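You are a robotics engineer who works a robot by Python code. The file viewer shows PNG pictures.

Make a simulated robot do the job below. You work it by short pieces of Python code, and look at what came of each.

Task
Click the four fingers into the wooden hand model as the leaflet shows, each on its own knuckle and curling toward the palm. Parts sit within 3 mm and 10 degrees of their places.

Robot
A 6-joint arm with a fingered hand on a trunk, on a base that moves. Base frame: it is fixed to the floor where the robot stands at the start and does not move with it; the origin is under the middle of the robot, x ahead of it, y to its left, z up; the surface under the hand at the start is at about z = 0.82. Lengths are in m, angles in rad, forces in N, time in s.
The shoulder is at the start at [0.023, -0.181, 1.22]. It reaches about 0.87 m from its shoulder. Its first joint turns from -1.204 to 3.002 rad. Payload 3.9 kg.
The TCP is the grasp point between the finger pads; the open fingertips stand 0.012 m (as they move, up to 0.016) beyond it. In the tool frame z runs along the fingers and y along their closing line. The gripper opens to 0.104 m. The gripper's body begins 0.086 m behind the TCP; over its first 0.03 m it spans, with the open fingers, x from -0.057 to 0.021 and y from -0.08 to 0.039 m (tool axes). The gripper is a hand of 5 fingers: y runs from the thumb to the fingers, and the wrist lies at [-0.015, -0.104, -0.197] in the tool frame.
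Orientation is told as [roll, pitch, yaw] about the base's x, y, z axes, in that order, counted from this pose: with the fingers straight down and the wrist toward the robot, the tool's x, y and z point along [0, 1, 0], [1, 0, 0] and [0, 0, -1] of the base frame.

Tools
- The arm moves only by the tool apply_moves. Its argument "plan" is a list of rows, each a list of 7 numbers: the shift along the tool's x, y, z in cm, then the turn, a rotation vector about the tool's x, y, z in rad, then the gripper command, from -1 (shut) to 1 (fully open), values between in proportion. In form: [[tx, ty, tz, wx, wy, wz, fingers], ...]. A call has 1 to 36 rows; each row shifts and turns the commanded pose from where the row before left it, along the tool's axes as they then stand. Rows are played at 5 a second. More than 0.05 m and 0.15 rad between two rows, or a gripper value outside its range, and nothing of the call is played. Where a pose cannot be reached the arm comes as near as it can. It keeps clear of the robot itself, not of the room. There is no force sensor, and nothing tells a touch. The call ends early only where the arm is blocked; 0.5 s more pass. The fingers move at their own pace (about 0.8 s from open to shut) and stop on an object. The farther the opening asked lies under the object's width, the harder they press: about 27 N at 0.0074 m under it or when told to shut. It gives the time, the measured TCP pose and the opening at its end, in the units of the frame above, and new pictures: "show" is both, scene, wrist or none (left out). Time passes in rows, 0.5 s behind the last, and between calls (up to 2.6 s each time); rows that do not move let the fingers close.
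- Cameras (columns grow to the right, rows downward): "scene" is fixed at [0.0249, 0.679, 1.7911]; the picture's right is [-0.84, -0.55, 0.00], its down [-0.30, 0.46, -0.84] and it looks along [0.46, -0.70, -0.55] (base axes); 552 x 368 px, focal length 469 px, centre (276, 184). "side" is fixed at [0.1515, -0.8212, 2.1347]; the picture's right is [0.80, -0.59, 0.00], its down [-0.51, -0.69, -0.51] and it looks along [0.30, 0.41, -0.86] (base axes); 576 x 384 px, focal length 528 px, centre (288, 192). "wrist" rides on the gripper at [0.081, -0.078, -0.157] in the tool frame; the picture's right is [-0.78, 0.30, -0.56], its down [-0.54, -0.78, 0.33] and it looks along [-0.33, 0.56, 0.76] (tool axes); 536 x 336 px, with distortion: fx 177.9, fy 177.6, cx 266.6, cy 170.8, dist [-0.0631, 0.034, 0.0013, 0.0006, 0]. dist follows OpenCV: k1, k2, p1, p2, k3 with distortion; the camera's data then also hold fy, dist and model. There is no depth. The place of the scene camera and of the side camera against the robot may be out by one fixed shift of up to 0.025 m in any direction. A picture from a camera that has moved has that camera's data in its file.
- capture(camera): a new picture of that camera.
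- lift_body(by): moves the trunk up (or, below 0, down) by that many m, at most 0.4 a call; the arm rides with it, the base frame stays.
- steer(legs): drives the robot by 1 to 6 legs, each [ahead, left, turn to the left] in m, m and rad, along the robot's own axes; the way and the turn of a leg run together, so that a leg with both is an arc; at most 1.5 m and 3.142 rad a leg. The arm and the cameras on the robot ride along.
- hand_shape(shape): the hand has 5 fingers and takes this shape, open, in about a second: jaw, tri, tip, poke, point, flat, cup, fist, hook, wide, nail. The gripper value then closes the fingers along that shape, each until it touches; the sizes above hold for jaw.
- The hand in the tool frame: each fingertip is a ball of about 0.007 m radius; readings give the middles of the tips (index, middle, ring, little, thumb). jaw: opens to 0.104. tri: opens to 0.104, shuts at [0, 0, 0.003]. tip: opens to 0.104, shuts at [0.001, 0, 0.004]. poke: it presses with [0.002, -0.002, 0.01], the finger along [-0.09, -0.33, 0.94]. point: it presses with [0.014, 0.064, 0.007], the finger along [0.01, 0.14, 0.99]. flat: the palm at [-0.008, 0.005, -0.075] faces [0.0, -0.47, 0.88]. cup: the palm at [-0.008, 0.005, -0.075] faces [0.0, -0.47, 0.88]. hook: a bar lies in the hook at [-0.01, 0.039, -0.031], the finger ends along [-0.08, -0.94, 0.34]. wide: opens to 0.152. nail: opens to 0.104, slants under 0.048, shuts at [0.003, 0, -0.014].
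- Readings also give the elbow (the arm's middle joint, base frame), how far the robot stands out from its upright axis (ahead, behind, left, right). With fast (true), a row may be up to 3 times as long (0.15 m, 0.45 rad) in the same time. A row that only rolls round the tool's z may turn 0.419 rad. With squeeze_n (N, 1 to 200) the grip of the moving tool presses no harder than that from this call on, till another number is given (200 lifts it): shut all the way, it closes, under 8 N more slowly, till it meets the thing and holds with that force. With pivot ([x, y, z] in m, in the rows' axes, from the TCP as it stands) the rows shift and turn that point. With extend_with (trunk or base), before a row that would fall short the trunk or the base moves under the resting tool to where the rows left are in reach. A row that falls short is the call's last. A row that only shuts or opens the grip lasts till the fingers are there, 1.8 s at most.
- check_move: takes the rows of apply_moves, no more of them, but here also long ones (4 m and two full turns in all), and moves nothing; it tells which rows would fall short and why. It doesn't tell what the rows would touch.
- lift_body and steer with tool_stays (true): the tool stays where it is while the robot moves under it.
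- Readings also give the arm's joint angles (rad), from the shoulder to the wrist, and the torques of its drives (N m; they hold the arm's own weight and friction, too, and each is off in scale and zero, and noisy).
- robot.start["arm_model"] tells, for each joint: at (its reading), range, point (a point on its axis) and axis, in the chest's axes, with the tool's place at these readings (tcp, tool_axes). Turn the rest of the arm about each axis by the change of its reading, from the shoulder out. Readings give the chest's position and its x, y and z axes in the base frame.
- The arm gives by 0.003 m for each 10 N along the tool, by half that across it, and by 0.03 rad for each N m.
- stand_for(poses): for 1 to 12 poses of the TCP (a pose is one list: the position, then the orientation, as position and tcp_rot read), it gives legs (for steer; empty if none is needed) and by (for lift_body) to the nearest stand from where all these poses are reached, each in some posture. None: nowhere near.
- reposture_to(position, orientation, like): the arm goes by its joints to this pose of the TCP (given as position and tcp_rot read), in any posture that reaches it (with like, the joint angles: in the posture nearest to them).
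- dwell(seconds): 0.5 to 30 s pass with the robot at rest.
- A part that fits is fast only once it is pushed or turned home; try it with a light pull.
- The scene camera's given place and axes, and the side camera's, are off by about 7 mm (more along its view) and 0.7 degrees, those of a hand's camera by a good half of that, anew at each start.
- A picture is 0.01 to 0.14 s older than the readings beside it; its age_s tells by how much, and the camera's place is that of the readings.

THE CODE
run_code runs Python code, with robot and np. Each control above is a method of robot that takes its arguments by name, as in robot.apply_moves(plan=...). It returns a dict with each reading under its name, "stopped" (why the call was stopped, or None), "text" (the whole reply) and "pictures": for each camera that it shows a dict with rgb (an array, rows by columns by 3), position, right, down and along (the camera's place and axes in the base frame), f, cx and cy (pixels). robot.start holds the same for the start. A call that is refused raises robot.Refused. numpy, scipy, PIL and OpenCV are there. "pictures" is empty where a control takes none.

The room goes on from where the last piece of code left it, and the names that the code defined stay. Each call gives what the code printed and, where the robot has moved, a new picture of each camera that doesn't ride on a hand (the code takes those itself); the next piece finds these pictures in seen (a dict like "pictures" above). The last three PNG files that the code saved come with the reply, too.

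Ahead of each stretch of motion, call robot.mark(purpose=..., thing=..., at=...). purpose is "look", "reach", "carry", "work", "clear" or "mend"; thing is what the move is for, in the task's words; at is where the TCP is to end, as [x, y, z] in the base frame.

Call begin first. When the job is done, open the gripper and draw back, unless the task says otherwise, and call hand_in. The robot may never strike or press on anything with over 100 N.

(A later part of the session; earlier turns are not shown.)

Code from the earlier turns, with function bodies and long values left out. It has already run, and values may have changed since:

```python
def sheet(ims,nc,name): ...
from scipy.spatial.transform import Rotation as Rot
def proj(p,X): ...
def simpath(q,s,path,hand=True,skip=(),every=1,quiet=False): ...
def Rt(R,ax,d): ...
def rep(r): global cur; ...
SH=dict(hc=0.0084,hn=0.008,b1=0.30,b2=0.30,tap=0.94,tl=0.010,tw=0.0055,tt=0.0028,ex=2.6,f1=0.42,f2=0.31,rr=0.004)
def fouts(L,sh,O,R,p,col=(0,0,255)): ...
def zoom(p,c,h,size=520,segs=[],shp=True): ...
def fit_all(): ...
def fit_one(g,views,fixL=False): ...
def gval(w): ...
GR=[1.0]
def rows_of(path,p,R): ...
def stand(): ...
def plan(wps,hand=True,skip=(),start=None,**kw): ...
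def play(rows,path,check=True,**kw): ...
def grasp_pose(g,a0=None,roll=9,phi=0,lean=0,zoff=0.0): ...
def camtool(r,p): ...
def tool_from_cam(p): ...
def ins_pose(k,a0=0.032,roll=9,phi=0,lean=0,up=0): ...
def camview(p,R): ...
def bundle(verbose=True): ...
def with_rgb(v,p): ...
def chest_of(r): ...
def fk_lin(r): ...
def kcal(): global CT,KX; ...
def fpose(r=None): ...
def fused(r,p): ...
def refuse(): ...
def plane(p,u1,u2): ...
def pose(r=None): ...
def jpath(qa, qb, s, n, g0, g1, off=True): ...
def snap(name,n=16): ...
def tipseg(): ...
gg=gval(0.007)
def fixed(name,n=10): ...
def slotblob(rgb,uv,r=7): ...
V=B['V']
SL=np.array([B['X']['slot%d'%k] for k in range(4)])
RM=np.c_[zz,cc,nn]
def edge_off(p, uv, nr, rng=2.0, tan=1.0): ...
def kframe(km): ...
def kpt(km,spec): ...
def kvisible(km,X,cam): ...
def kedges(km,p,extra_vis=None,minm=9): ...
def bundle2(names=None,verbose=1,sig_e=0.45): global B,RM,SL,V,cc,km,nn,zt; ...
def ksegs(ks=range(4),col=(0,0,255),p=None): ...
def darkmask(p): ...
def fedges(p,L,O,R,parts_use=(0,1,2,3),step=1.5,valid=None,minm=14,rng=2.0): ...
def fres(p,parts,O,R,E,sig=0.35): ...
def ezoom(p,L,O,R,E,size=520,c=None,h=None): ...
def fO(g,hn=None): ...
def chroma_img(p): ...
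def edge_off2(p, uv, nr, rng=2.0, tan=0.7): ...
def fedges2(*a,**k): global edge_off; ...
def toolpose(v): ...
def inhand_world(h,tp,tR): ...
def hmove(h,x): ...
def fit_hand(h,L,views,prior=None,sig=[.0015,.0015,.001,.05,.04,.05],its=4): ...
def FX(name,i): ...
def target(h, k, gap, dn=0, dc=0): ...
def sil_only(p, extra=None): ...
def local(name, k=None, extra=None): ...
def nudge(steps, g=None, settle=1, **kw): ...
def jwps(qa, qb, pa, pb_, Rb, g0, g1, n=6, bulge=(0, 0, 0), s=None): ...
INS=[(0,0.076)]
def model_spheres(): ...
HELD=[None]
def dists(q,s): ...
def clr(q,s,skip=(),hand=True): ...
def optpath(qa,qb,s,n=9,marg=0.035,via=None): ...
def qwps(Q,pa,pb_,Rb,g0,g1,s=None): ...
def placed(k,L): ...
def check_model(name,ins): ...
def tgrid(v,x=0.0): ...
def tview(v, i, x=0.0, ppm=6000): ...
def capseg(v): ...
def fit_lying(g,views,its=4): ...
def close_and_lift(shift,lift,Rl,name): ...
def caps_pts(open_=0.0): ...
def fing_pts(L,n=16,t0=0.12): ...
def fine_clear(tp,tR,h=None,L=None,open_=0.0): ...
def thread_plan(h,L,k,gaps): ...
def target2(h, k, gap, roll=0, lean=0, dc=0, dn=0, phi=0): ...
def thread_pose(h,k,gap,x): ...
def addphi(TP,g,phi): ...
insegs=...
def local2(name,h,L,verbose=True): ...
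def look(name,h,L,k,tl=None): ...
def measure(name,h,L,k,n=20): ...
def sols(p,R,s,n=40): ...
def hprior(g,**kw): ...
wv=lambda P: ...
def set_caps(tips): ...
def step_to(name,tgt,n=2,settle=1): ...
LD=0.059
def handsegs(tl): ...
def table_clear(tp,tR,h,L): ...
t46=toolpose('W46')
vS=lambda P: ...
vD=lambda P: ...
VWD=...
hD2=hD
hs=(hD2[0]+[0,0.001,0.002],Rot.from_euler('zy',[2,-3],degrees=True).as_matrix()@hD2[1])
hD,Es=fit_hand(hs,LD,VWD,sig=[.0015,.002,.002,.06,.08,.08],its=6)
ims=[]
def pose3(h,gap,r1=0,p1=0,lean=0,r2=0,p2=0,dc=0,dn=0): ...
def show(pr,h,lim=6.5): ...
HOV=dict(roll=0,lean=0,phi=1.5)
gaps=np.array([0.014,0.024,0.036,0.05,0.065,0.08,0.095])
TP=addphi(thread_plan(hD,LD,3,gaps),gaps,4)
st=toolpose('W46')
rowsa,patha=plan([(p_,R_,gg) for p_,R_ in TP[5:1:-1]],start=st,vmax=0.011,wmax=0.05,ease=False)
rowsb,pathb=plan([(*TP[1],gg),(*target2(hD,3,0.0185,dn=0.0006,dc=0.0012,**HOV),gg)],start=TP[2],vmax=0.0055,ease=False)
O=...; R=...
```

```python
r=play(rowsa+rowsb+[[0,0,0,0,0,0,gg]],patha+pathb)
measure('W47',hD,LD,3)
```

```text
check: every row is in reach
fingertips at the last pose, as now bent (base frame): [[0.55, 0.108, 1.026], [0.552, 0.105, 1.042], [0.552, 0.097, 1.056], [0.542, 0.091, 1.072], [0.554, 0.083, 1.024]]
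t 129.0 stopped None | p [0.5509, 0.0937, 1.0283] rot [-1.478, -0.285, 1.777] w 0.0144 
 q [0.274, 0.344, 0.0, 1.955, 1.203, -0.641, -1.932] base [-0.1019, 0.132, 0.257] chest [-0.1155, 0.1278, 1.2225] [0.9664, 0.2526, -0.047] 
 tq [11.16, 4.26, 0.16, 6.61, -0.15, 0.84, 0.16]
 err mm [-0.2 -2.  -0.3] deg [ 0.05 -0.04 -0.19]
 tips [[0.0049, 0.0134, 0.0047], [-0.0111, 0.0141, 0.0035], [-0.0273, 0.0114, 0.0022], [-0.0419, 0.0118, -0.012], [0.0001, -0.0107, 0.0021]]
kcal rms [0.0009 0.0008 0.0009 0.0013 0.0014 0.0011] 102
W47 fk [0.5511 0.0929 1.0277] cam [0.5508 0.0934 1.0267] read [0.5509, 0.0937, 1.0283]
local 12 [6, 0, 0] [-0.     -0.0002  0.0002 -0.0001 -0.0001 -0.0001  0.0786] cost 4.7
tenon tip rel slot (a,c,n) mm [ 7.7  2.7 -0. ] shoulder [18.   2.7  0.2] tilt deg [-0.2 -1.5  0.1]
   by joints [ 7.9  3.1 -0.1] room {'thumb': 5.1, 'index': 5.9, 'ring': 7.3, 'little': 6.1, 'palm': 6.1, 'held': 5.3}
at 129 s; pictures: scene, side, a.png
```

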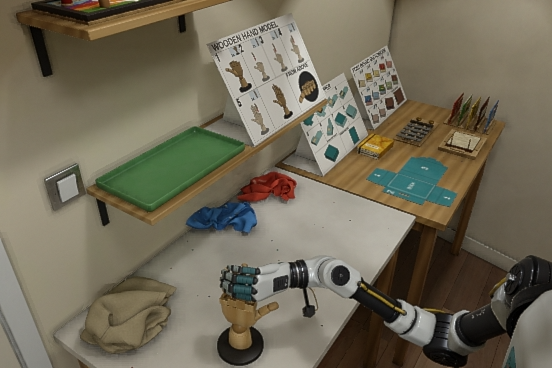

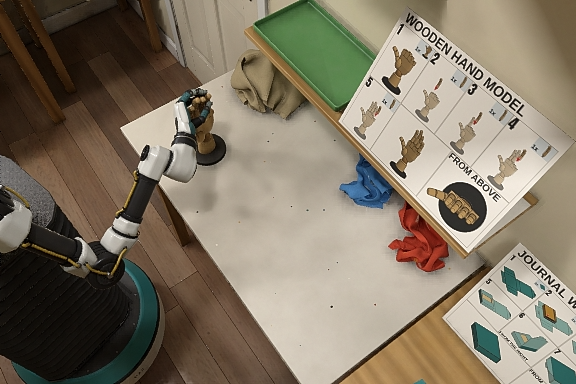

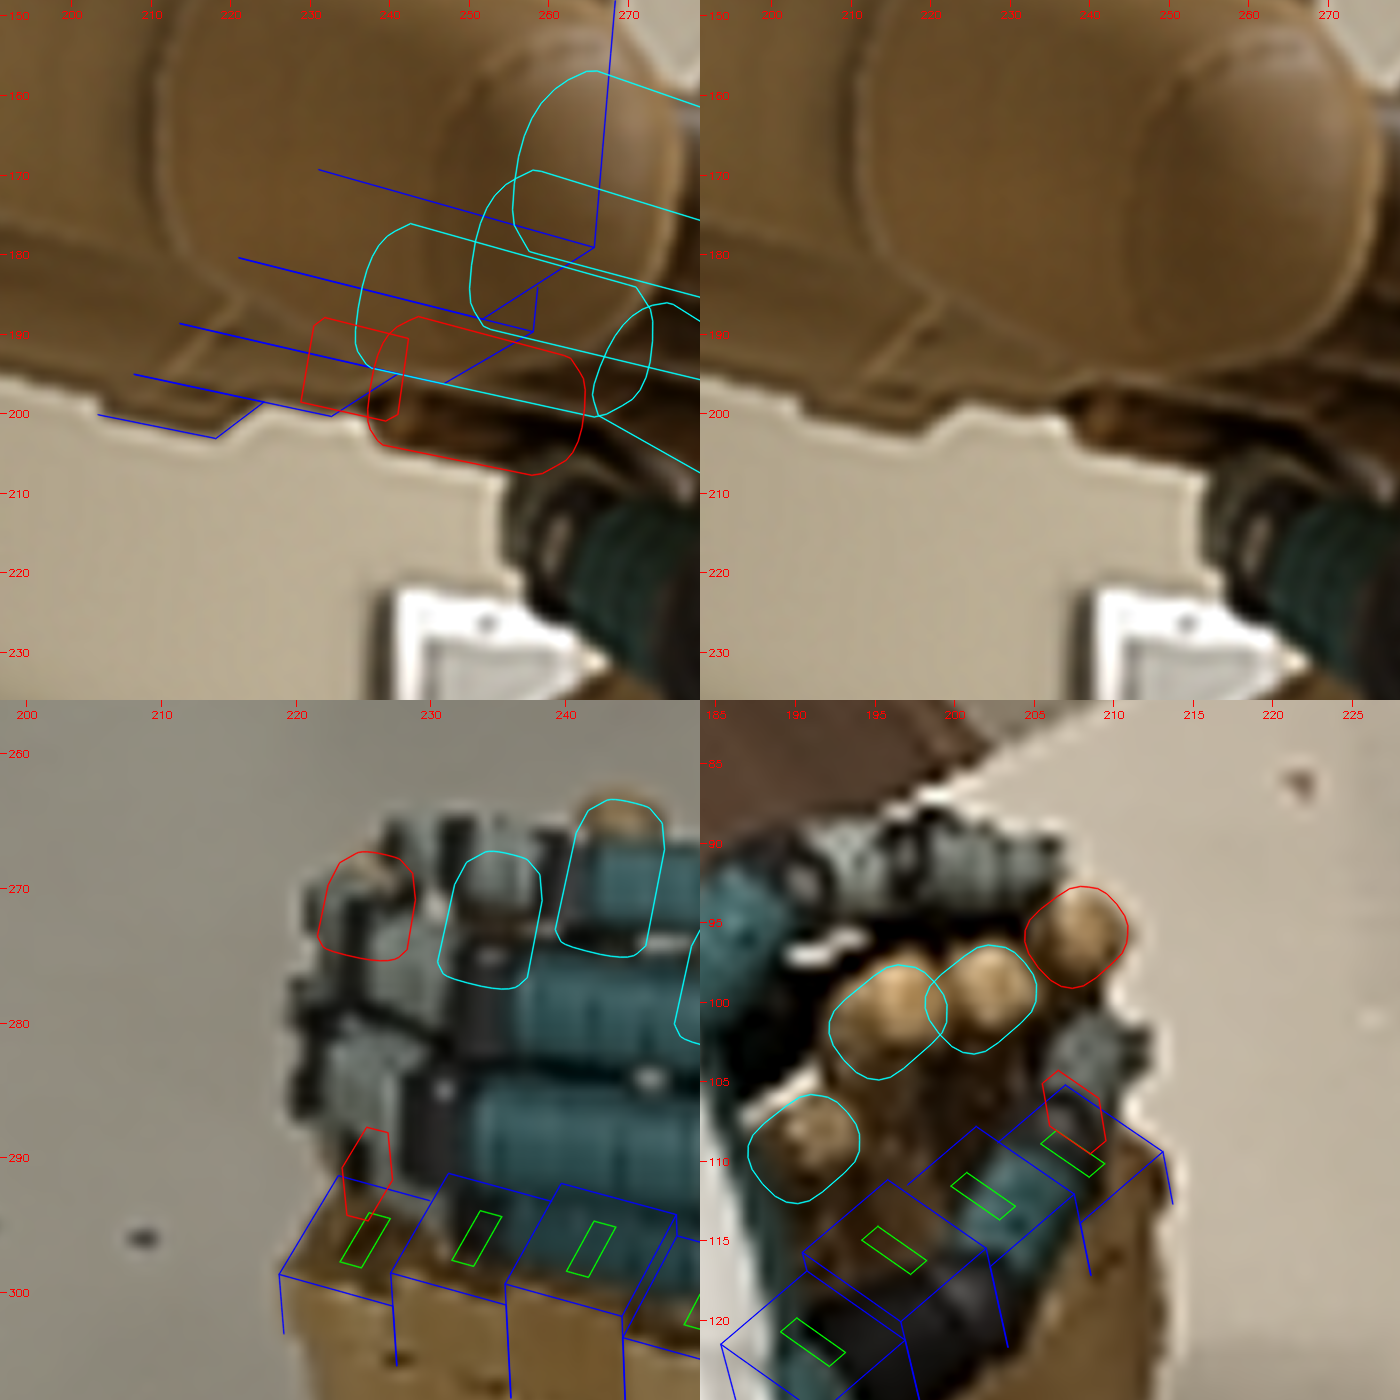

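```python
r=step_to('W47',pose3(hD,0.0132,-0.5,2.0,dc=-0.0002),n=2)
measure('W48',hD,LD,3)
```

```text
t 129.8 stopped None | p [0.55, 0.0954, 1.0217] rot [-1.469, -0.276, 1.776] w 0.0144 
 q [0.271, 0.332, 0.0, 1.953, 1.189, -0.651, -1.939] base [-0.1019, 0.132, 0.257] chest [-0.1154, 0.1278, 1.2225] [0.9664, 0.2526, -0.047] 
 tq [10.32, 4.99, 0.01, 7.08, -0.04, 1.0, 0.17]
[[0.0049, 0.0134, 0.0047], [-0.0111, 0.0141, 0.0035], [-0.0273, 0.0114, 0.0022], [-0.0419, 0.0118, -0.012], [0.0001, -0.0107, 0.0021]]
kcal rms [0.0009 0.0008 0.0009 0.0013 0.0014 0.0011] 104
W48 fk [0.5503 0.0951 1.0229] cam [0.5493 0.0938 1.0229] read [0.55, 0.0954, 1.0217]
local 13 [0, 0, 0] [-0.0007 -0.0009  0.0002 -0.0004  0.0001 -0.0001  0.    ] cost 1.7
tenon tip rel slot (a,c,n) mm [ 2.2  0.5 -0.6] shoulder [12.5  0.5 -0.3] tilt deg [-0.2 -1.8 -0.5]
   by joints [ 3.   1.2 -0.5] room {'thumb': 3.7, 'index': 7.0, 'ring': 6.4, 'little': 3.8, 'palm': 6.9, 'held': 4.6}
at 130 s; pictures: scene, side, a.png
```

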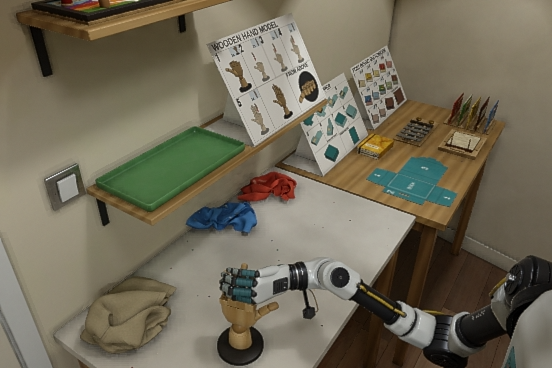

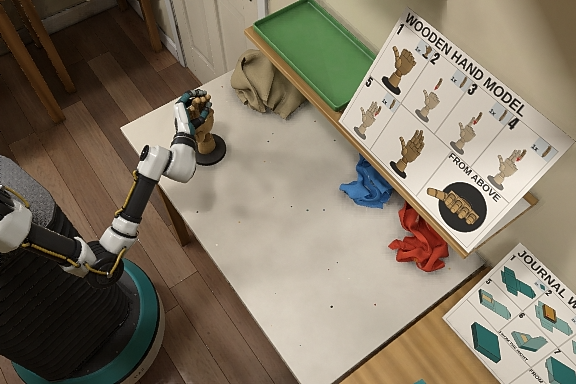

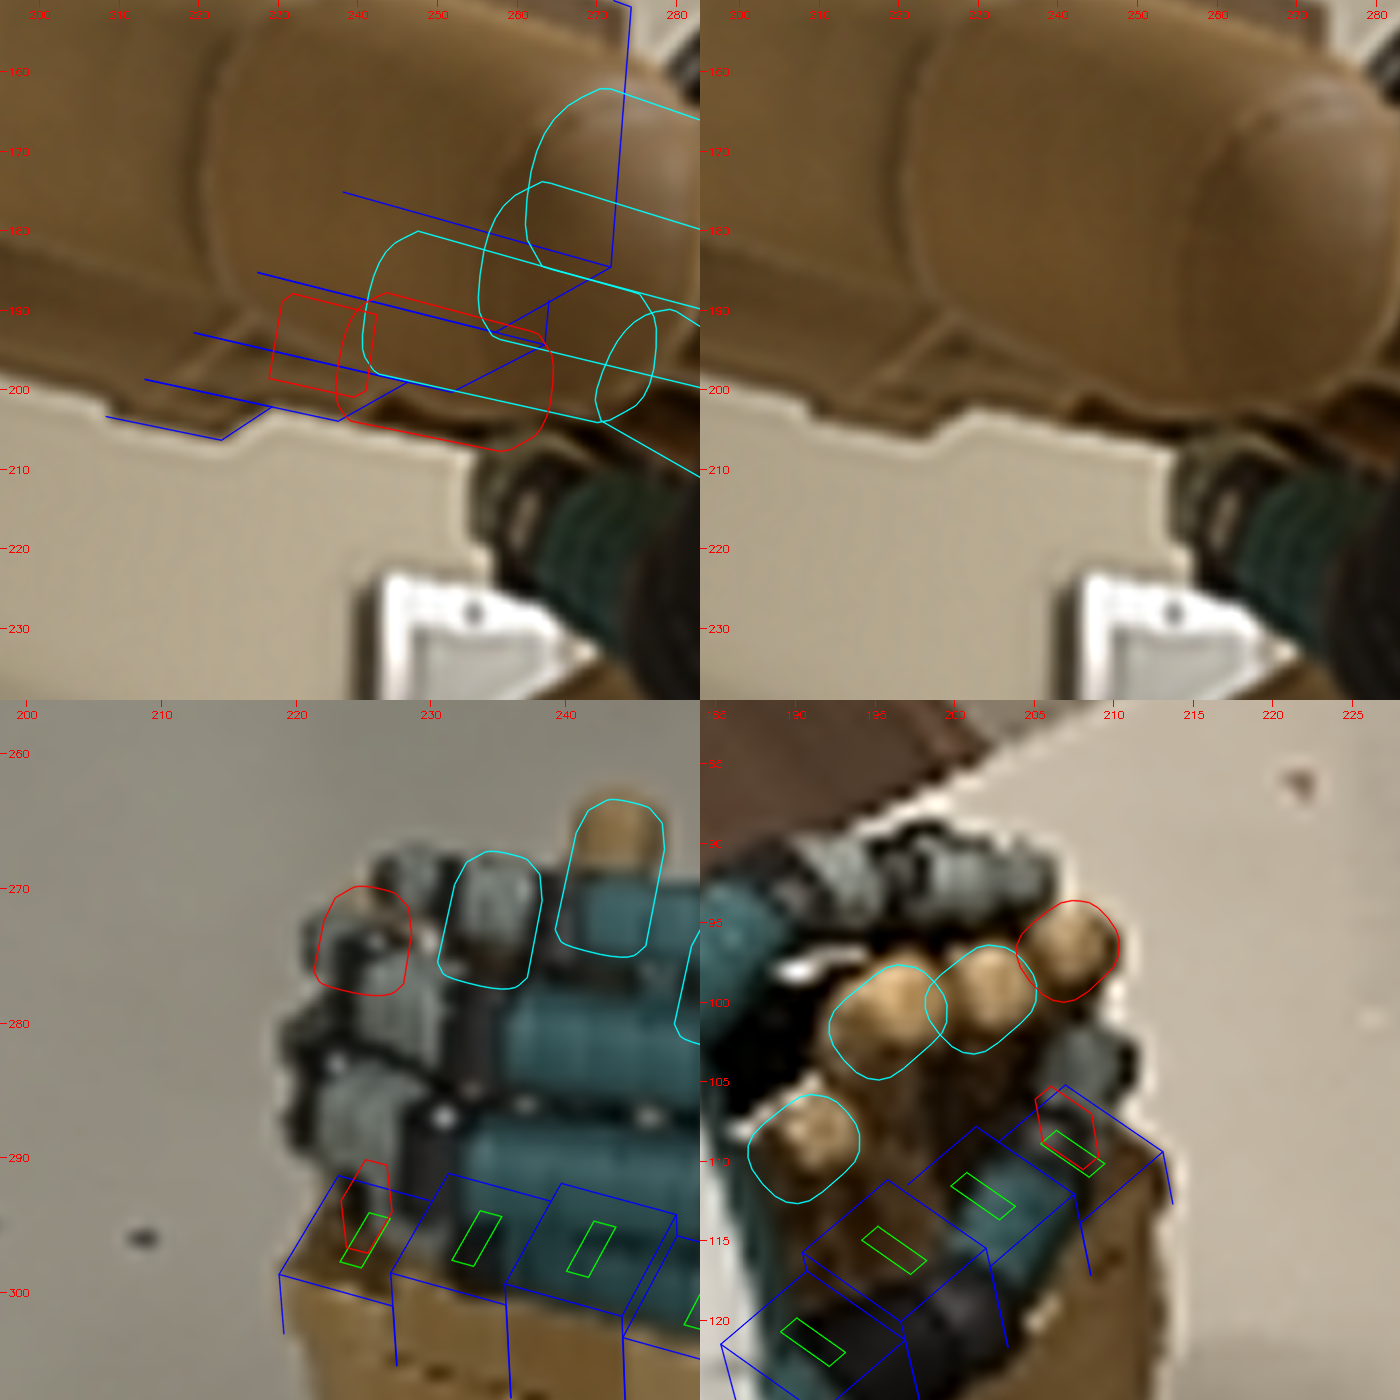

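```python
robot.mark(purpose='work',thing='little finger',at=[float(v) for v in target(hD,3,0)[0]])
tp,tR=toolpose('W48')
path=[(*pose3(hD,g_,ro,ph,dc=-0.0003,dn=0.0001),gg) for g_,ro,ph in((0.0118,-0.6,2.0),(0.0098,-1.0,2.2),(0.0075,-1.5,2.6),(0.005,-2,3))]
r=rep(robot.apply_moves(plan=rows_of(path,tp,tR)+[[0,0,0,0,0,0,gg]]));print(r['fingertips'])
measure('W49',hD,LD,3)
```

```text
t 131.2 stopped None | p [0.5513, 0.0975, 1.0167] rot [-1.446, -0.249, 1.778] w 0.0141 
 q [0.281, 0.319, 0.0, 1.941, 1.164, -0.689, -1.936] base [-0.1019, 0.132, 0.257] chest [-0.1158, 0.1272, 1.2239] [0.9664, 0.2526, -0.0469] 
 tq [10.04, 3.71, 0.18, 6.48, -0.1, 0.66, 0.27]
[[0.0055, 0.0128, 0.0037], [-0.0111, 0.0141, 0.0035], [-0.0279, 0.0113, 0.0009], [-0.0419, 0.0118, -0.012], [-0.0004, -0.0121, 0.0019]]
kcal rms [0.0009 0.0008 0.0009 0.0013 0.0014 0.0011] 106
W49 fk [0.5511 0.0976 1.0171] cam [0.5502 0.099  1.0168] read [0.5513, 0.0975, 1.0167]
local 12 [3, 0, 0] [-0.0007 -0.0005  0.0003 -0.0005  0.0002 -0.0001 -0.1106] cost 2.5
tenon tip rel slot (a,c,n) mm [-3.6 -1.2  0.2] shoulder [ 6.6 -1.5  0.8] tilt deg [ 0.3 -3.2 -1.9]
   by joints [-2.8 -0.2 -0. ] room {'thumb': 2.0, 'ring': 8.7, 'little': 4.9, 'palm': 5.3, 'held': 5.9}
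at 131 s; pictures: scene, side, a.png
```

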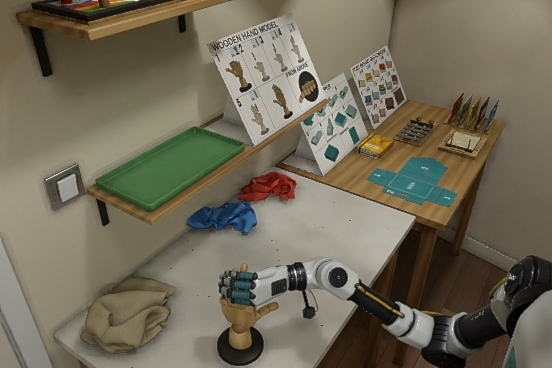

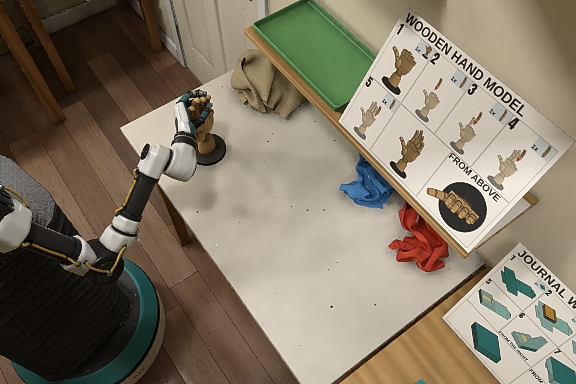

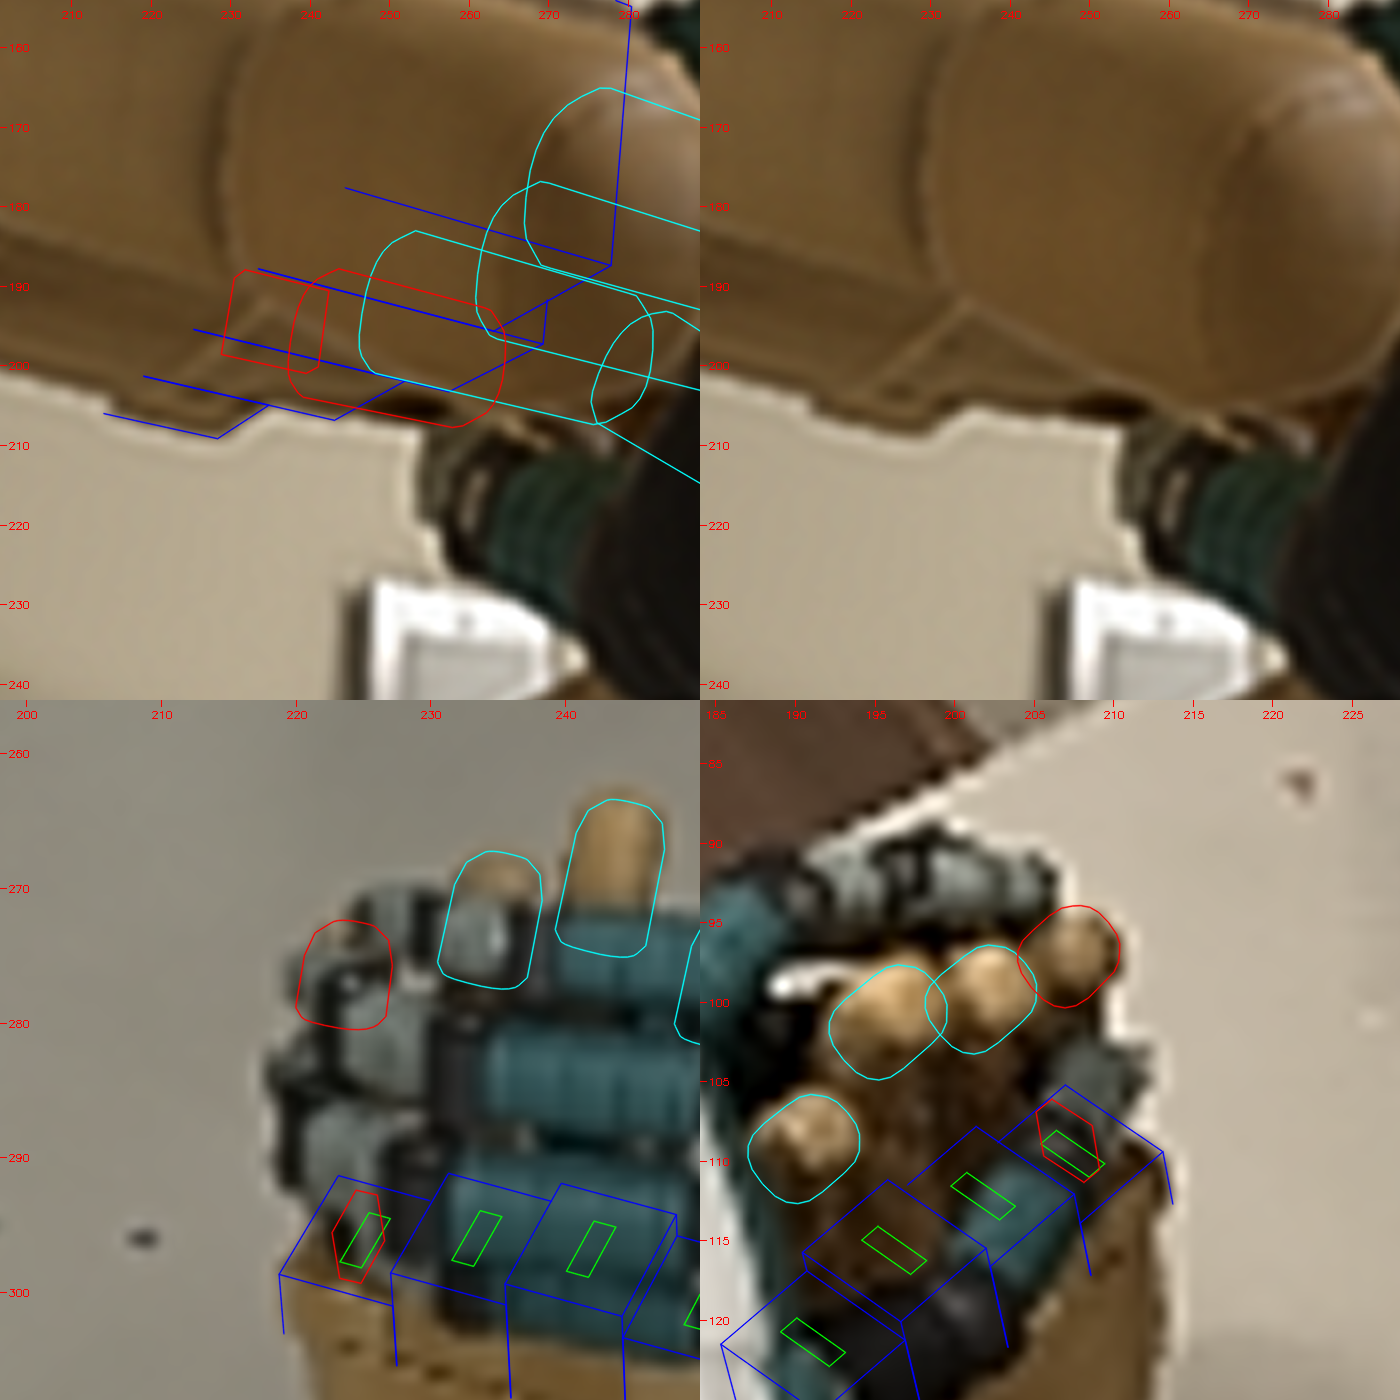

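```python
print(show(pose3(hD,-0.0025,-2,3,0,-1.5,0.3,dc=-0.0005),hD))
tp,tR=toolpose('W49')
path=[(*pose3(hD,g_,-2,3,0,r2,p2,dc=-0.0005,dn=0.0),gg) for g_,r2,p2 in((0.0045,-0.4,0.2),(0.002,-0.9,0.3),(-0.0005,-1.4,0.3),(-0.003,-1.5,0.3),(-0.005,-1.5,0.3),(-0.0068,-1.5,0.3))]
r=rep(robot.apply_moves(plan=rows_of(path,tp,tR)+[[0,0,0,0,0,0,gg]]));print(r['fingertips'])
measure('W50',hD,LD,3)
```

```text
{'f0': {'palm': 4.1}, 'f2': {'thumb': 2.3, 'ring': 6.4, 'little': 0.8}, 'k1': {'thumb': 6.2}}
t 132.7 stopped None | p [0.5502, 0.0973, 1.0082] rot [-1.451, -0.221, 1.775] w 0.014 
 q [0.271, 0.316, 0.0, 1.934, 1.164, -0.689, -1.972] base [-0.1019, 0.132, 0.257] chest [-0.1179, 0.1279, 1.2228] [0.9665, 0.2527, -0.0458] 
 tq [5.22, 4.61, 0.04, 2.34, -0.2, -0.68, 0.46]
[[0.0061, 0.0138, 0.0029], [-0.0112, 0.0137, 0.0043], [-0.0291, 0.0107, 0.0002], [-0.0416, 0.0114, -0.0118], [-0.0028, -0.0109, 0.0024]]
kcal rms [0.0009 0.0008 0.0009 0.0013 0.0014 0.0011] 108
W50 fk [0.5487 0.0974 1.0086] cam [0.5488 0.0981 1.0074] read [0.5502, 0.0973, 1.0082]
local 10 [4, 0, 0] [-0.0005  0.0007  0.0002  0.0001  0.0002 -0.     -0.0946] cost 3.1
tenon tip rel slot (a,c,n) mm [-11.9   0.9  -1.5] shoulder [-1.6  0.3 -1. ] tilt deg [ 0.  -2.9 -3.4]
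   by joints [-11.4   0.4  -2.2] room {'thumb': 2.2, 'index': 7.7, 'middle': 8.2, 'ring': 5.3, 'little': -0.2, 'palm': 5.2, 'held': 4.5}
at 133 s; pictures: scene, side, a.png
```

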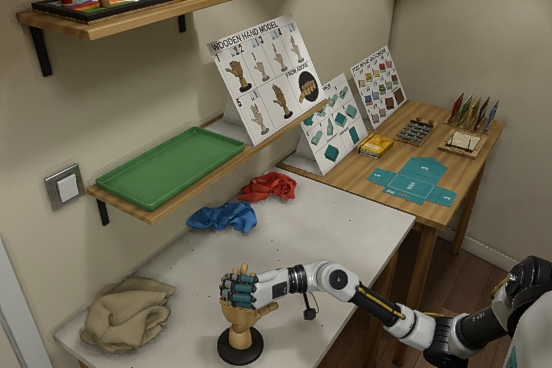

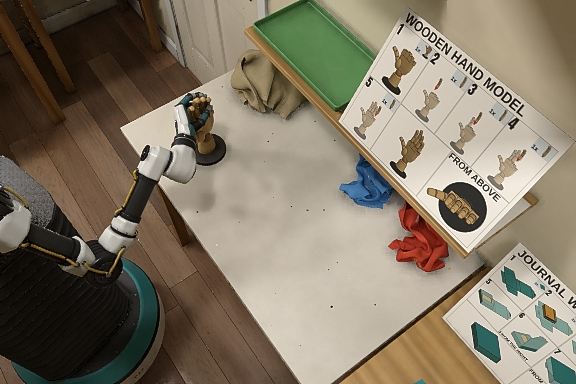

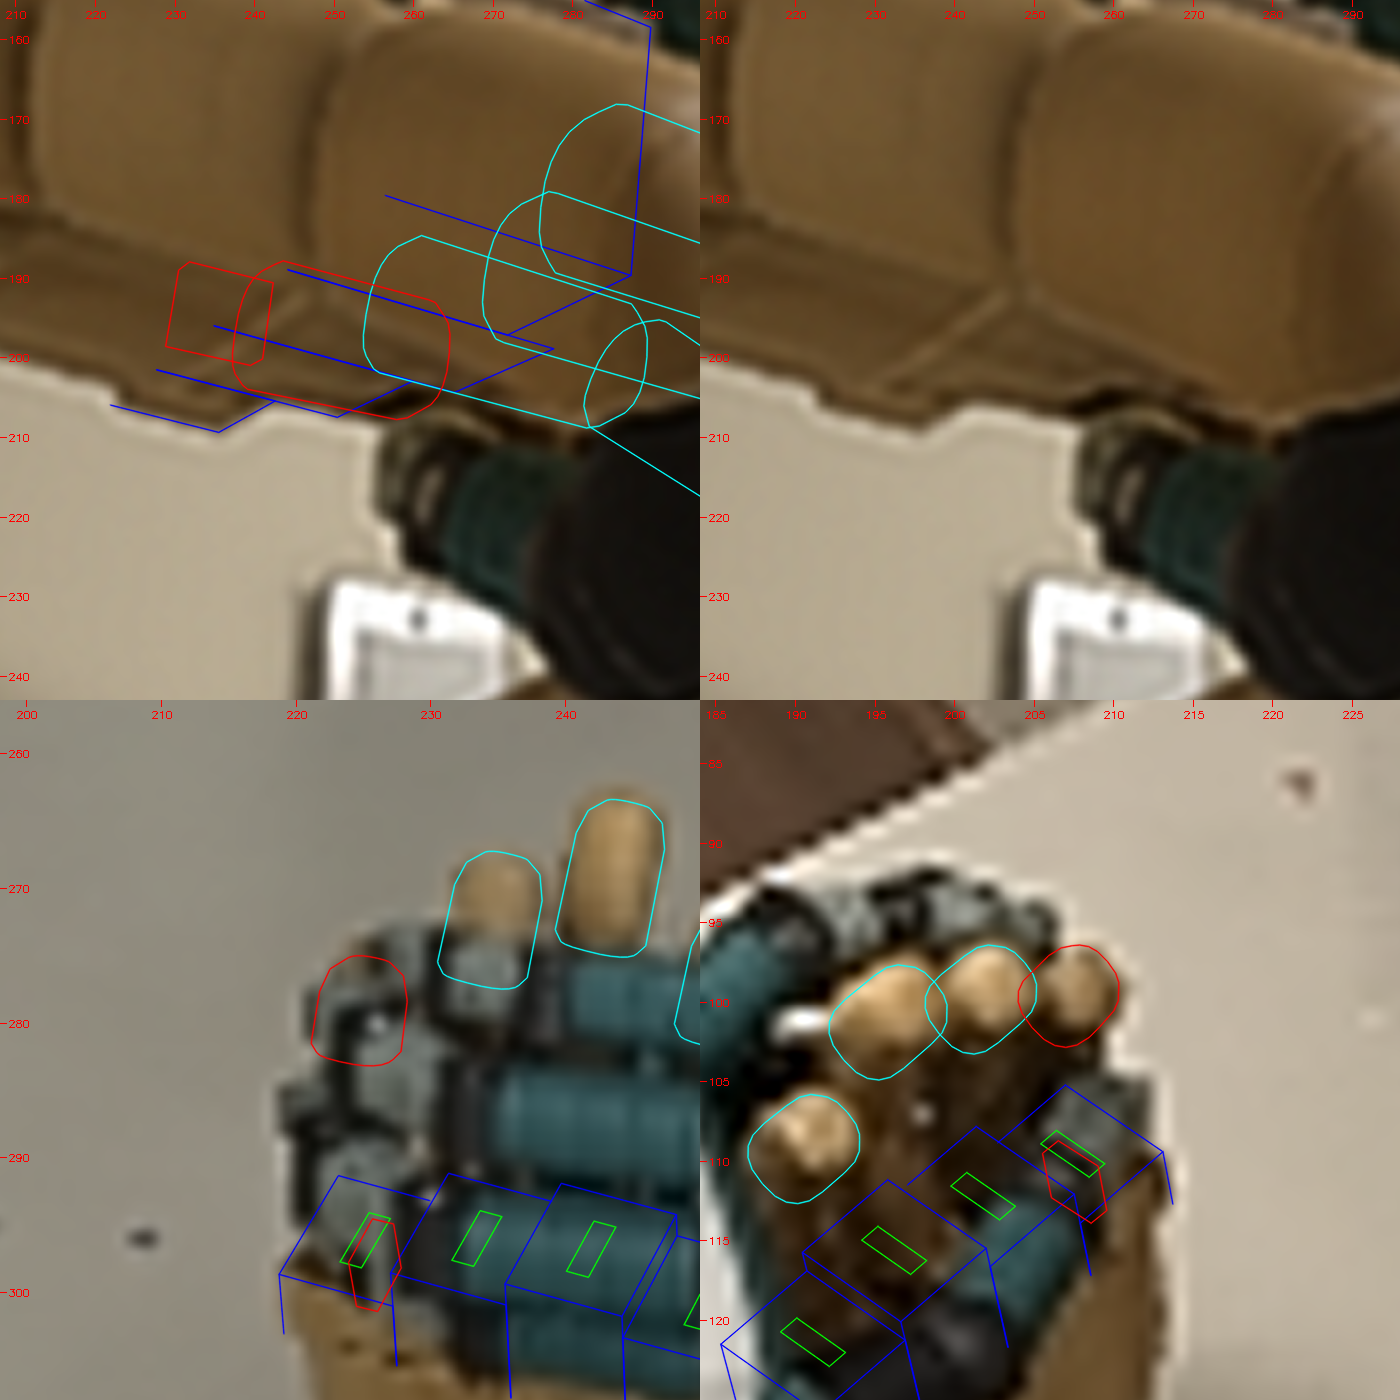

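```python
r=nudge([(3,0,0),(3,0,0),(3.5,0,0)])
print(r['fingertips'],r['joint torques'])
measure('W51',hD,LD,3)
ims=[]
for nm in ('W49','W50','W51'):
    p=FX(nm,1);ims.append(zoom(p,(204,100),10,500,fouts(LD,SH,SL[3],RM,p,(255,0,0))[3:]+insegs(p)[2::3]))
for nm in ('W49','W50','W51'):
    p=FX(nm,0);ims.append(zoom(p,(229,276),13,500,fouts(LD,SH,SL[3],RM,p,(255,0,0))[3:]+insegs(p)[2::3]))
sheet(ims,3,'a.png')
```

```text
t 133.8 stopped None | p [0.5498, 0.095, 1.0103] rot [-1.441, -0.217, 1.774] w 0.0128 
 q [0.276, 0.316, 0.0, 1.941, 1.14, -0.707, -1.943] base [-0.1019, 0.132, 0.257] chest [-0.1171, 0.1285, 1.2225] [0.9665, 0.2525, -0.0466] 
 tq [12.51, 3.95, 0.13, 7.07, -0.1, 1.22, 0.26]
[[0.006, 0.0141, 0.0036], [-0.0112, 0.0137, 0.0043], [-0.0291, 0.0107, 0.0002], [-0.0416, 0.0114, -0.0118], [-0.001, -0.0119, 0.0016]] [12.51, 3.95, 0.13, 7.07, -0.1, 1.22, 0.26]
kcal rms [0.0009 0.0008 0.0009 0.0013 0.0014 0.0011] 110
W51 fk [0.549  0.0974 1.0093] cam [0.5489 0.0967 1.01  ] read [0.5498, 0.095, 1.0103]
local 10 [3, 0, 0] [-0.0003  0.0009  0.0004  0.0001  0.0001 -0.0001  0.0121] cost 7.5
tenon tip rel slot (a,c,n) mm [-10.5   1.5  -1.7] shoulder [-0.2  0.8 -1.1] tilt deg [ 0.1 -3.7 -3.7]
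   by joints [-10.7   0.7  -2.4] room {'thumb': 2.8, 'index': 7.6, 'middle': 8.5, 'ring': 5.9, 'little': 0.9, 'palm': 4.8, 'held': 4.4}
at 134 s; pictures: scene, side, a.png
```

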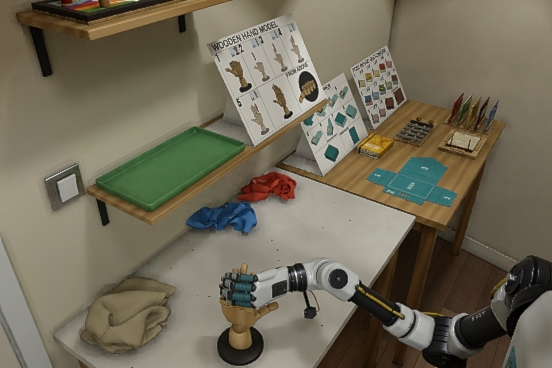

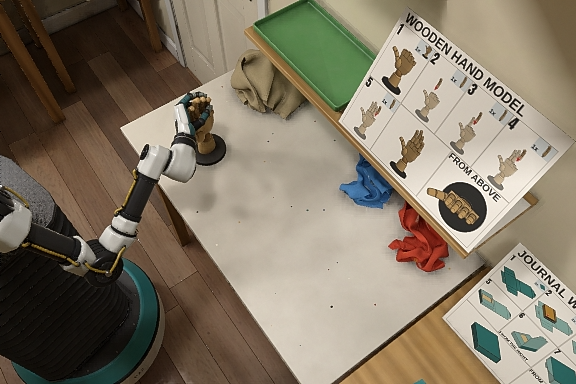

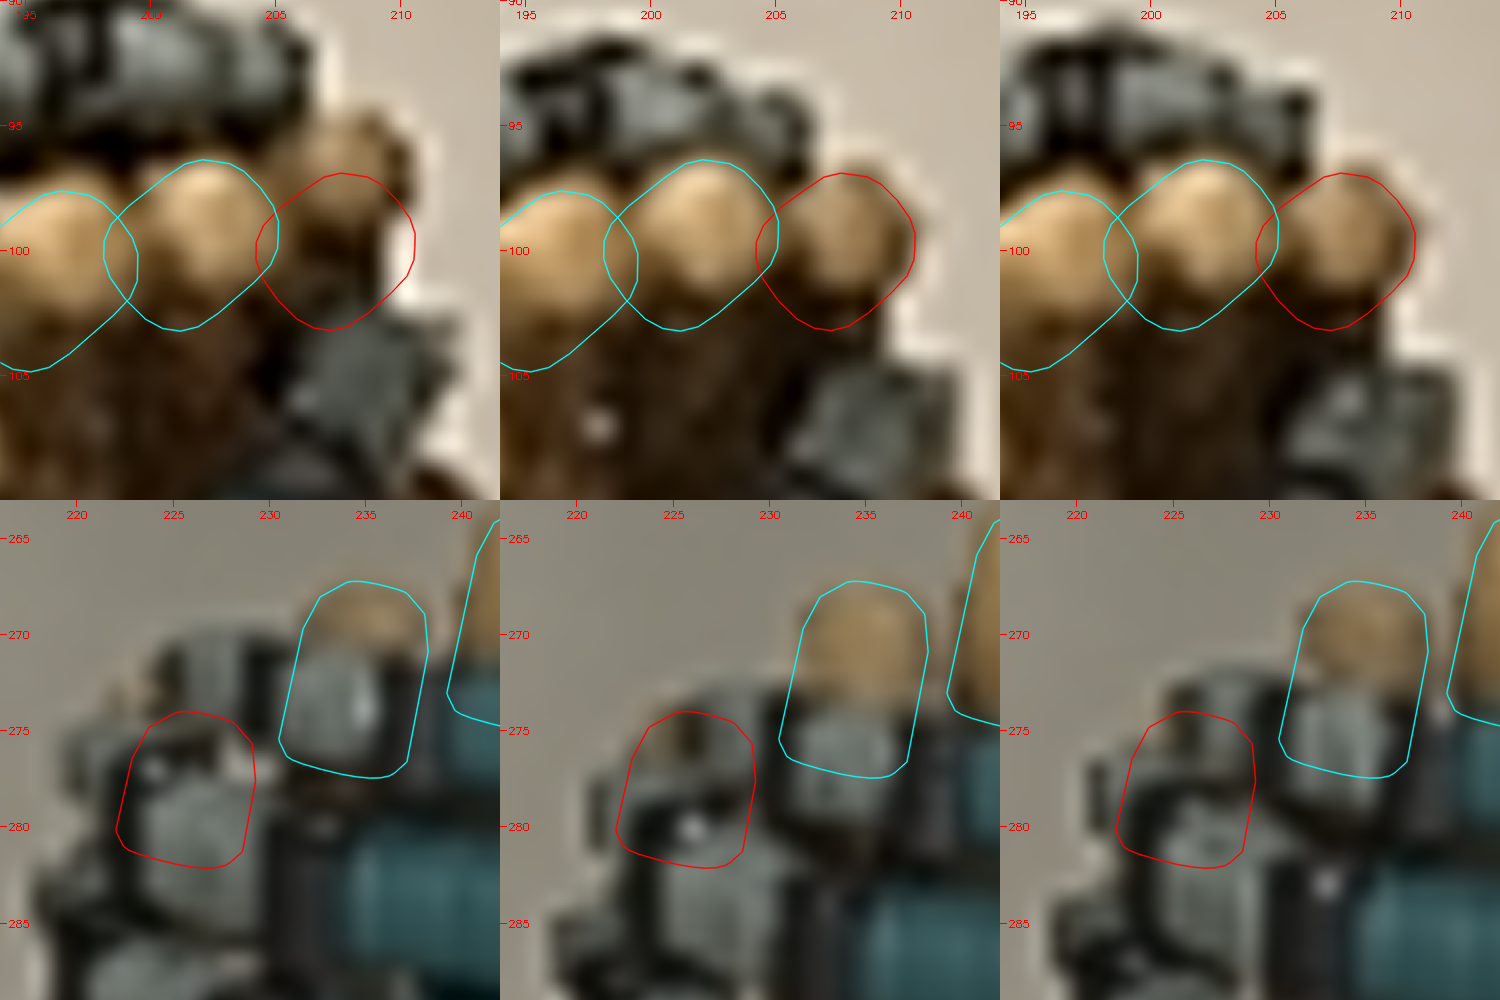

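```python
r=nudge([(1.5,0,0)],settle=0)
print(r['fingertips'],r['joint torques'])
measure('W52',hD,LD,3)
ims=[]
for nm in ('W50','W51','W52'):
    p=FX(nm,1);ims.append(zoom(p,(204,100),10,500,fouts(LD,SH,SL[3],RM,p,(255,0,0))[3:]+insegs(p)[2::3]))
sheet(ims,3,'a.png')
```

```text
t 134.4 stopped None | p [0.5496, 0.0967, 1.0105] rot [-1.439, -0.217, 1.774] w 0.0128 
 q [0.278, 0.316, 0.0, 1.943, 1.136, -0.709, -1.937] base [-0.1019, 0.132, 0.257] chest [-0.1169, 0.1286, 1.2225] [0.9664, 0.2526, -0.0467] 
 tq [13.42, 4.67, 0.13, 8.16, -0.18, 1.51, 0.18]
[[0.0071, 0.0137, 0.0038], [-0.0112, 0.0137, 0.0043], [-0.0291, 0.0107, 0.0002], [-0.0416, 0.0114, -0.0118], [0.001, -0.0116, 0.0018]] [13.42, 4.67, 0.13, 8.16, -0.18, 1.51, 0.18]
kcal rms [0.0009 0.0008 0.0009 0.0013 0.0014 0.0011] 112
W52 fk [0.5494 0.0975 1.0107] cam [0.5498 0.0971 1.0106] read [0.5496, 0.0967, 1.0105]
local 11 [3, 0, 0] [-0.0004  0.0008  0.0001  0.0002  0.0002 -0.0001 -0.0243] cost 3.7
tenon tip rel slot (a,c,n) mm [-9.4  1.4 -1.4] shoulder [ 0.8  0.8 -0.8] tilt deg [ 0.1 -3.7 -3.7]
   by joints [-9.3  0.6 -2.1] room {'thumb': 3.0, 'index': 8.0, 'middle': 8.9, 'ring': 6.4, 'little': 1.7, 'palm': 4.7, 'held': 4.8}
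at 134 s; pictures: scene, side, a.png
```

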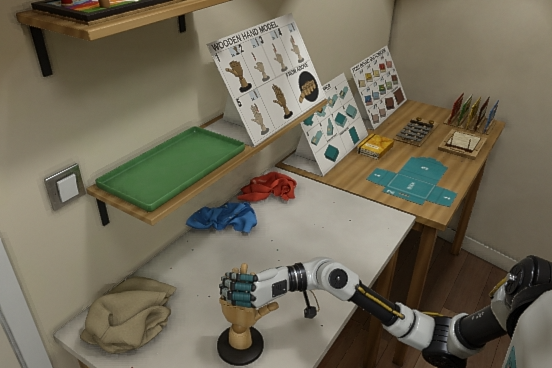

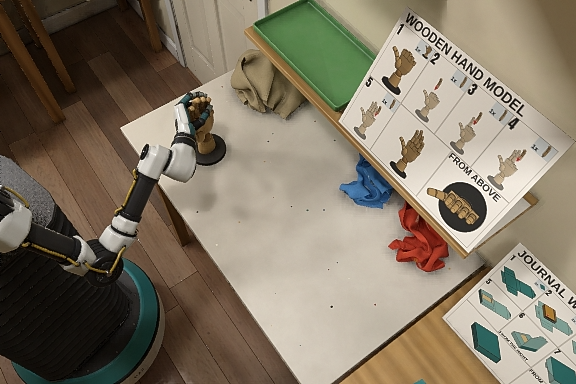

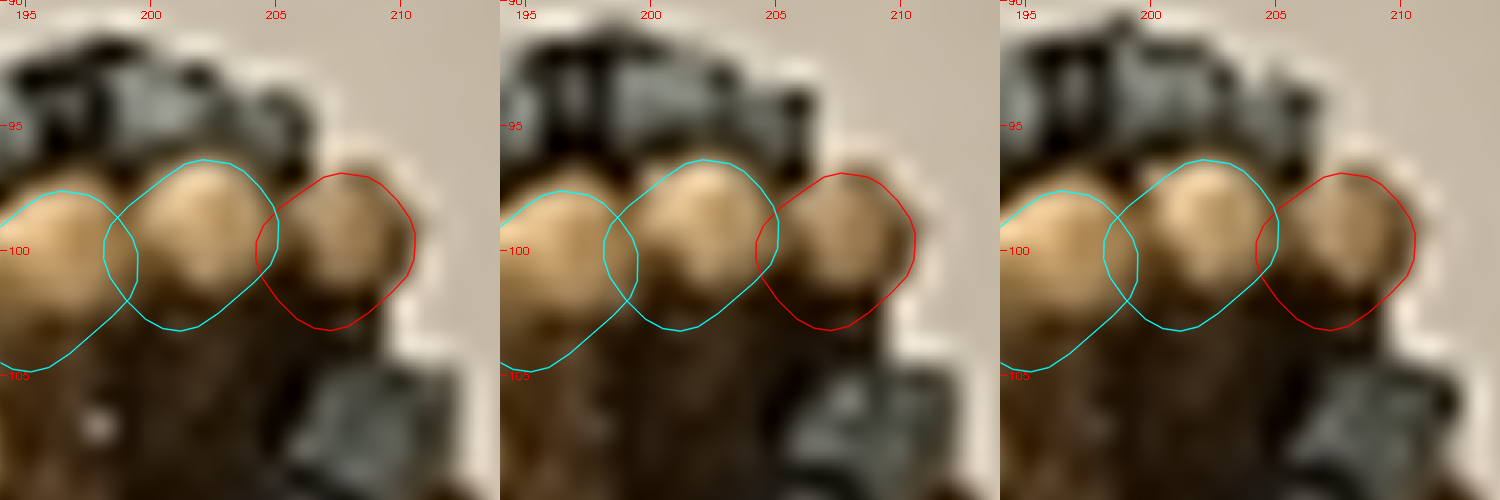

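```python
INS[:]=[(0,0.076),(1,0.0875),(2,0.076),(3,LD)];MS=model_spheres();HELD[0]=None
set_caps([[0.006, 0.033, 0.0038], [-0.0111, 0.033, 0.0041], [-0.0279, 0.0336, 0.0005], [-0.043, 0.0357, -0.012], [0.0001, -0.0337, 0.003]])
tp,tR=pose();g1=gval(0.052)
W=[(tp+RM@[0.004,0.001,-0.012],tR,g1),(tp+RM@[0.013,0.002,-0.04],tR,g1),(tp+RM@[0.022,0.002,-0.07],tR,g1),(tp+RM@[0.03,0.002,-0.10],tR,g1),(tp+RM@[0.038,0.012,-0.128],Rt(tR,'y',2),g1)]
GR_=GR[0];GR[0]=gval(0.048)
rows,path=plan(W,start=(tp,tR),vmax=0.018);GR[0]=GR_
for p_,R_,_ in [(tp,tR,0)]+path:
    print(((p_-tp)@RM*1e3).round(0),{str(a):round(float(v)*1e3,1) for a,v in fine_clear(p_,R_).items() if v<0.03})
q,_=simpath(np.array(cur['joint angles']),stand(),[(w[0],w[1]) for w in W])
print(robot.check_move(plan=rows)['text'][:200])
```

```text
9 rows [-0.11  0.68  2.39  0.92 -0.47 -1.43] {'mg': 0.12, 'sv': 0.049, 'e': 0.0, 'model': 0.003, 'self': 0.035}
[0. 0. 0.] {'thumb': 13.3, 'index': 16.4, 'middle': 17.1, 'ring': 16.4, 'little': 19.6, 'palm': 5.8, 'body': 19.2}
[ 3.  1. -8.] {'thumb': 17.8, 'index': 18.1, 'middle': 17.7, 'ring': 18.8, 'little': 21.5, 'palm': 12.5, 'body': 24.0}
[  8.   1. -24.] {'thumb': 21.0, 'index': 15.6, 'middle': 14.5, 'ring': 16.9, 'little': 19.2, 'palm': 26.7}
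[ 13.   2. -40.] {'thumb': 21.0, 'index': 14.9, 'middle': 12.9, 'ring': 14.9, 'little': 20.6}
[ 18.   2. -56.] {'thumb': 20.2, 'index': 16.7, 'middle': 16.2, 'ring': 19.1, 'little': 29.3}
[ 23.   2. -73.] {'thumb': 21.1, 'index': 18.2, 'middle': 19.2, 'ring': 23.8}
[ 27.   2. -89.] {'thumb': 28.7, 'index': 26.7, 'middle': 26.8}
[  31.    4. -105.] {}
[  36.    9. -120.] {}
[  38.   12. -128.] {}
0 [0.538 0.094 1.015] [ 0.25  0.34  1.98  1.13 -0.7  -1.91] e 0.0000 mg 0.53 sv 0.054 model 0.007
1 [0.511 0.086 1.024] [ 0.17  0.38  2.09  1.09 -0.67 -1.82] e 0.0000 mg 0.42 sv 0.054 model 0.006
2 [0.482 0.078 1.033] [ 0.09  0.44  2.21  1.05 -0.64 -1.72] e 0.0000 mg 0.31 sv 0.053 model 0.012
3 [0.453 0.071 1.041] [-0.01  0.51  2.31  0.99 -0.58 -1.62] e 0.0000 mg 0.20 sv 0.051 model 0.03
4 [0.428 0.055 1.049] [-0.11  0.68  2.39  0.92 -0.47 -1.43] e 0.0000 mg 0.12 sv 0.049 model 0.05
every row is in reach
fingertips at the last pose, as now bent (base frame): [[0.428, 0.07, 1.046], [0.432, 0.067, 1.063], [0.432, 0.059, 1.079], [0.423, 0.055, 1.095], [0.433, 0.044, 1.046]]
at 134 s; pictures: scene, side
```

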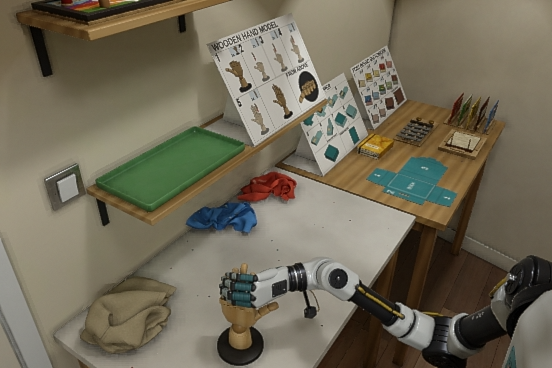

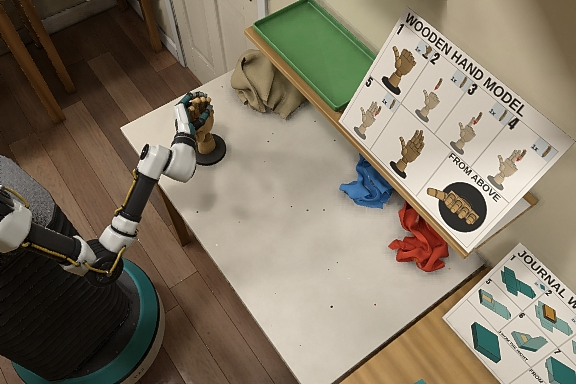

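```python
W2=W[:4]+[(tp+RM@[0.048,0.012,-0.124],Rt(tR,'y',4),gval(0.065)),(tp+RM@[0.085,0.04,-0.138],Rt(tR,'y',10),gval(0.09)),(tp+RM@[0.12,0.07,-0.142],Rt(tR,'y',15),1.0)]
GR_=GR[0];GR[0]=gval(0.048)
rows,path=plan(W2,start=(tp,tR),vmax=0.02);GR[0]=GR_
q,w=simpath(np.array(cur['joint angles']),stand(),[(a,b) for a,b,_ in path],quiet=True)
dn=tR.T@np.array([0,0,-0.0028])*100
rows0=[[*map(float,dn),0,0,0,gg],[0,0,0,0,0,0,gval(0.026)],[0,0,0,0,0,0,gval(0.044)]]
c=robot.check_move(plan=rows0+rows);print(c['text'][:200])
if 'every row is in reach' in c['text'] and w['mg']>0.08 and w['sv']>0.035 and w.get('self',1)>0.02:
    robot.mark(purpose='clear',thing='little finger',at=[float(v) for v in W2[-1][0]])
    r=play(rows0+rows,path,check=False)
    fixed('X53',20);check_model('X53',INS)
```

```text
13 rows [-0.02  1.47  1.97 -1.33  0.22  1.63] {'mg': 0.1, 'sv': 0.001, 'e': 0.0869, 'model': 0.004, 'self': 0.035}
would fall short: row 14, 15, 16 (row 14: the arm can't take that pose from this posture; short by 0.017 m and 0.035 rad; the last pose is in reach with the trunk moved by 0.1 m; with extend_with the
at 134 s; pictures: scene, side
```

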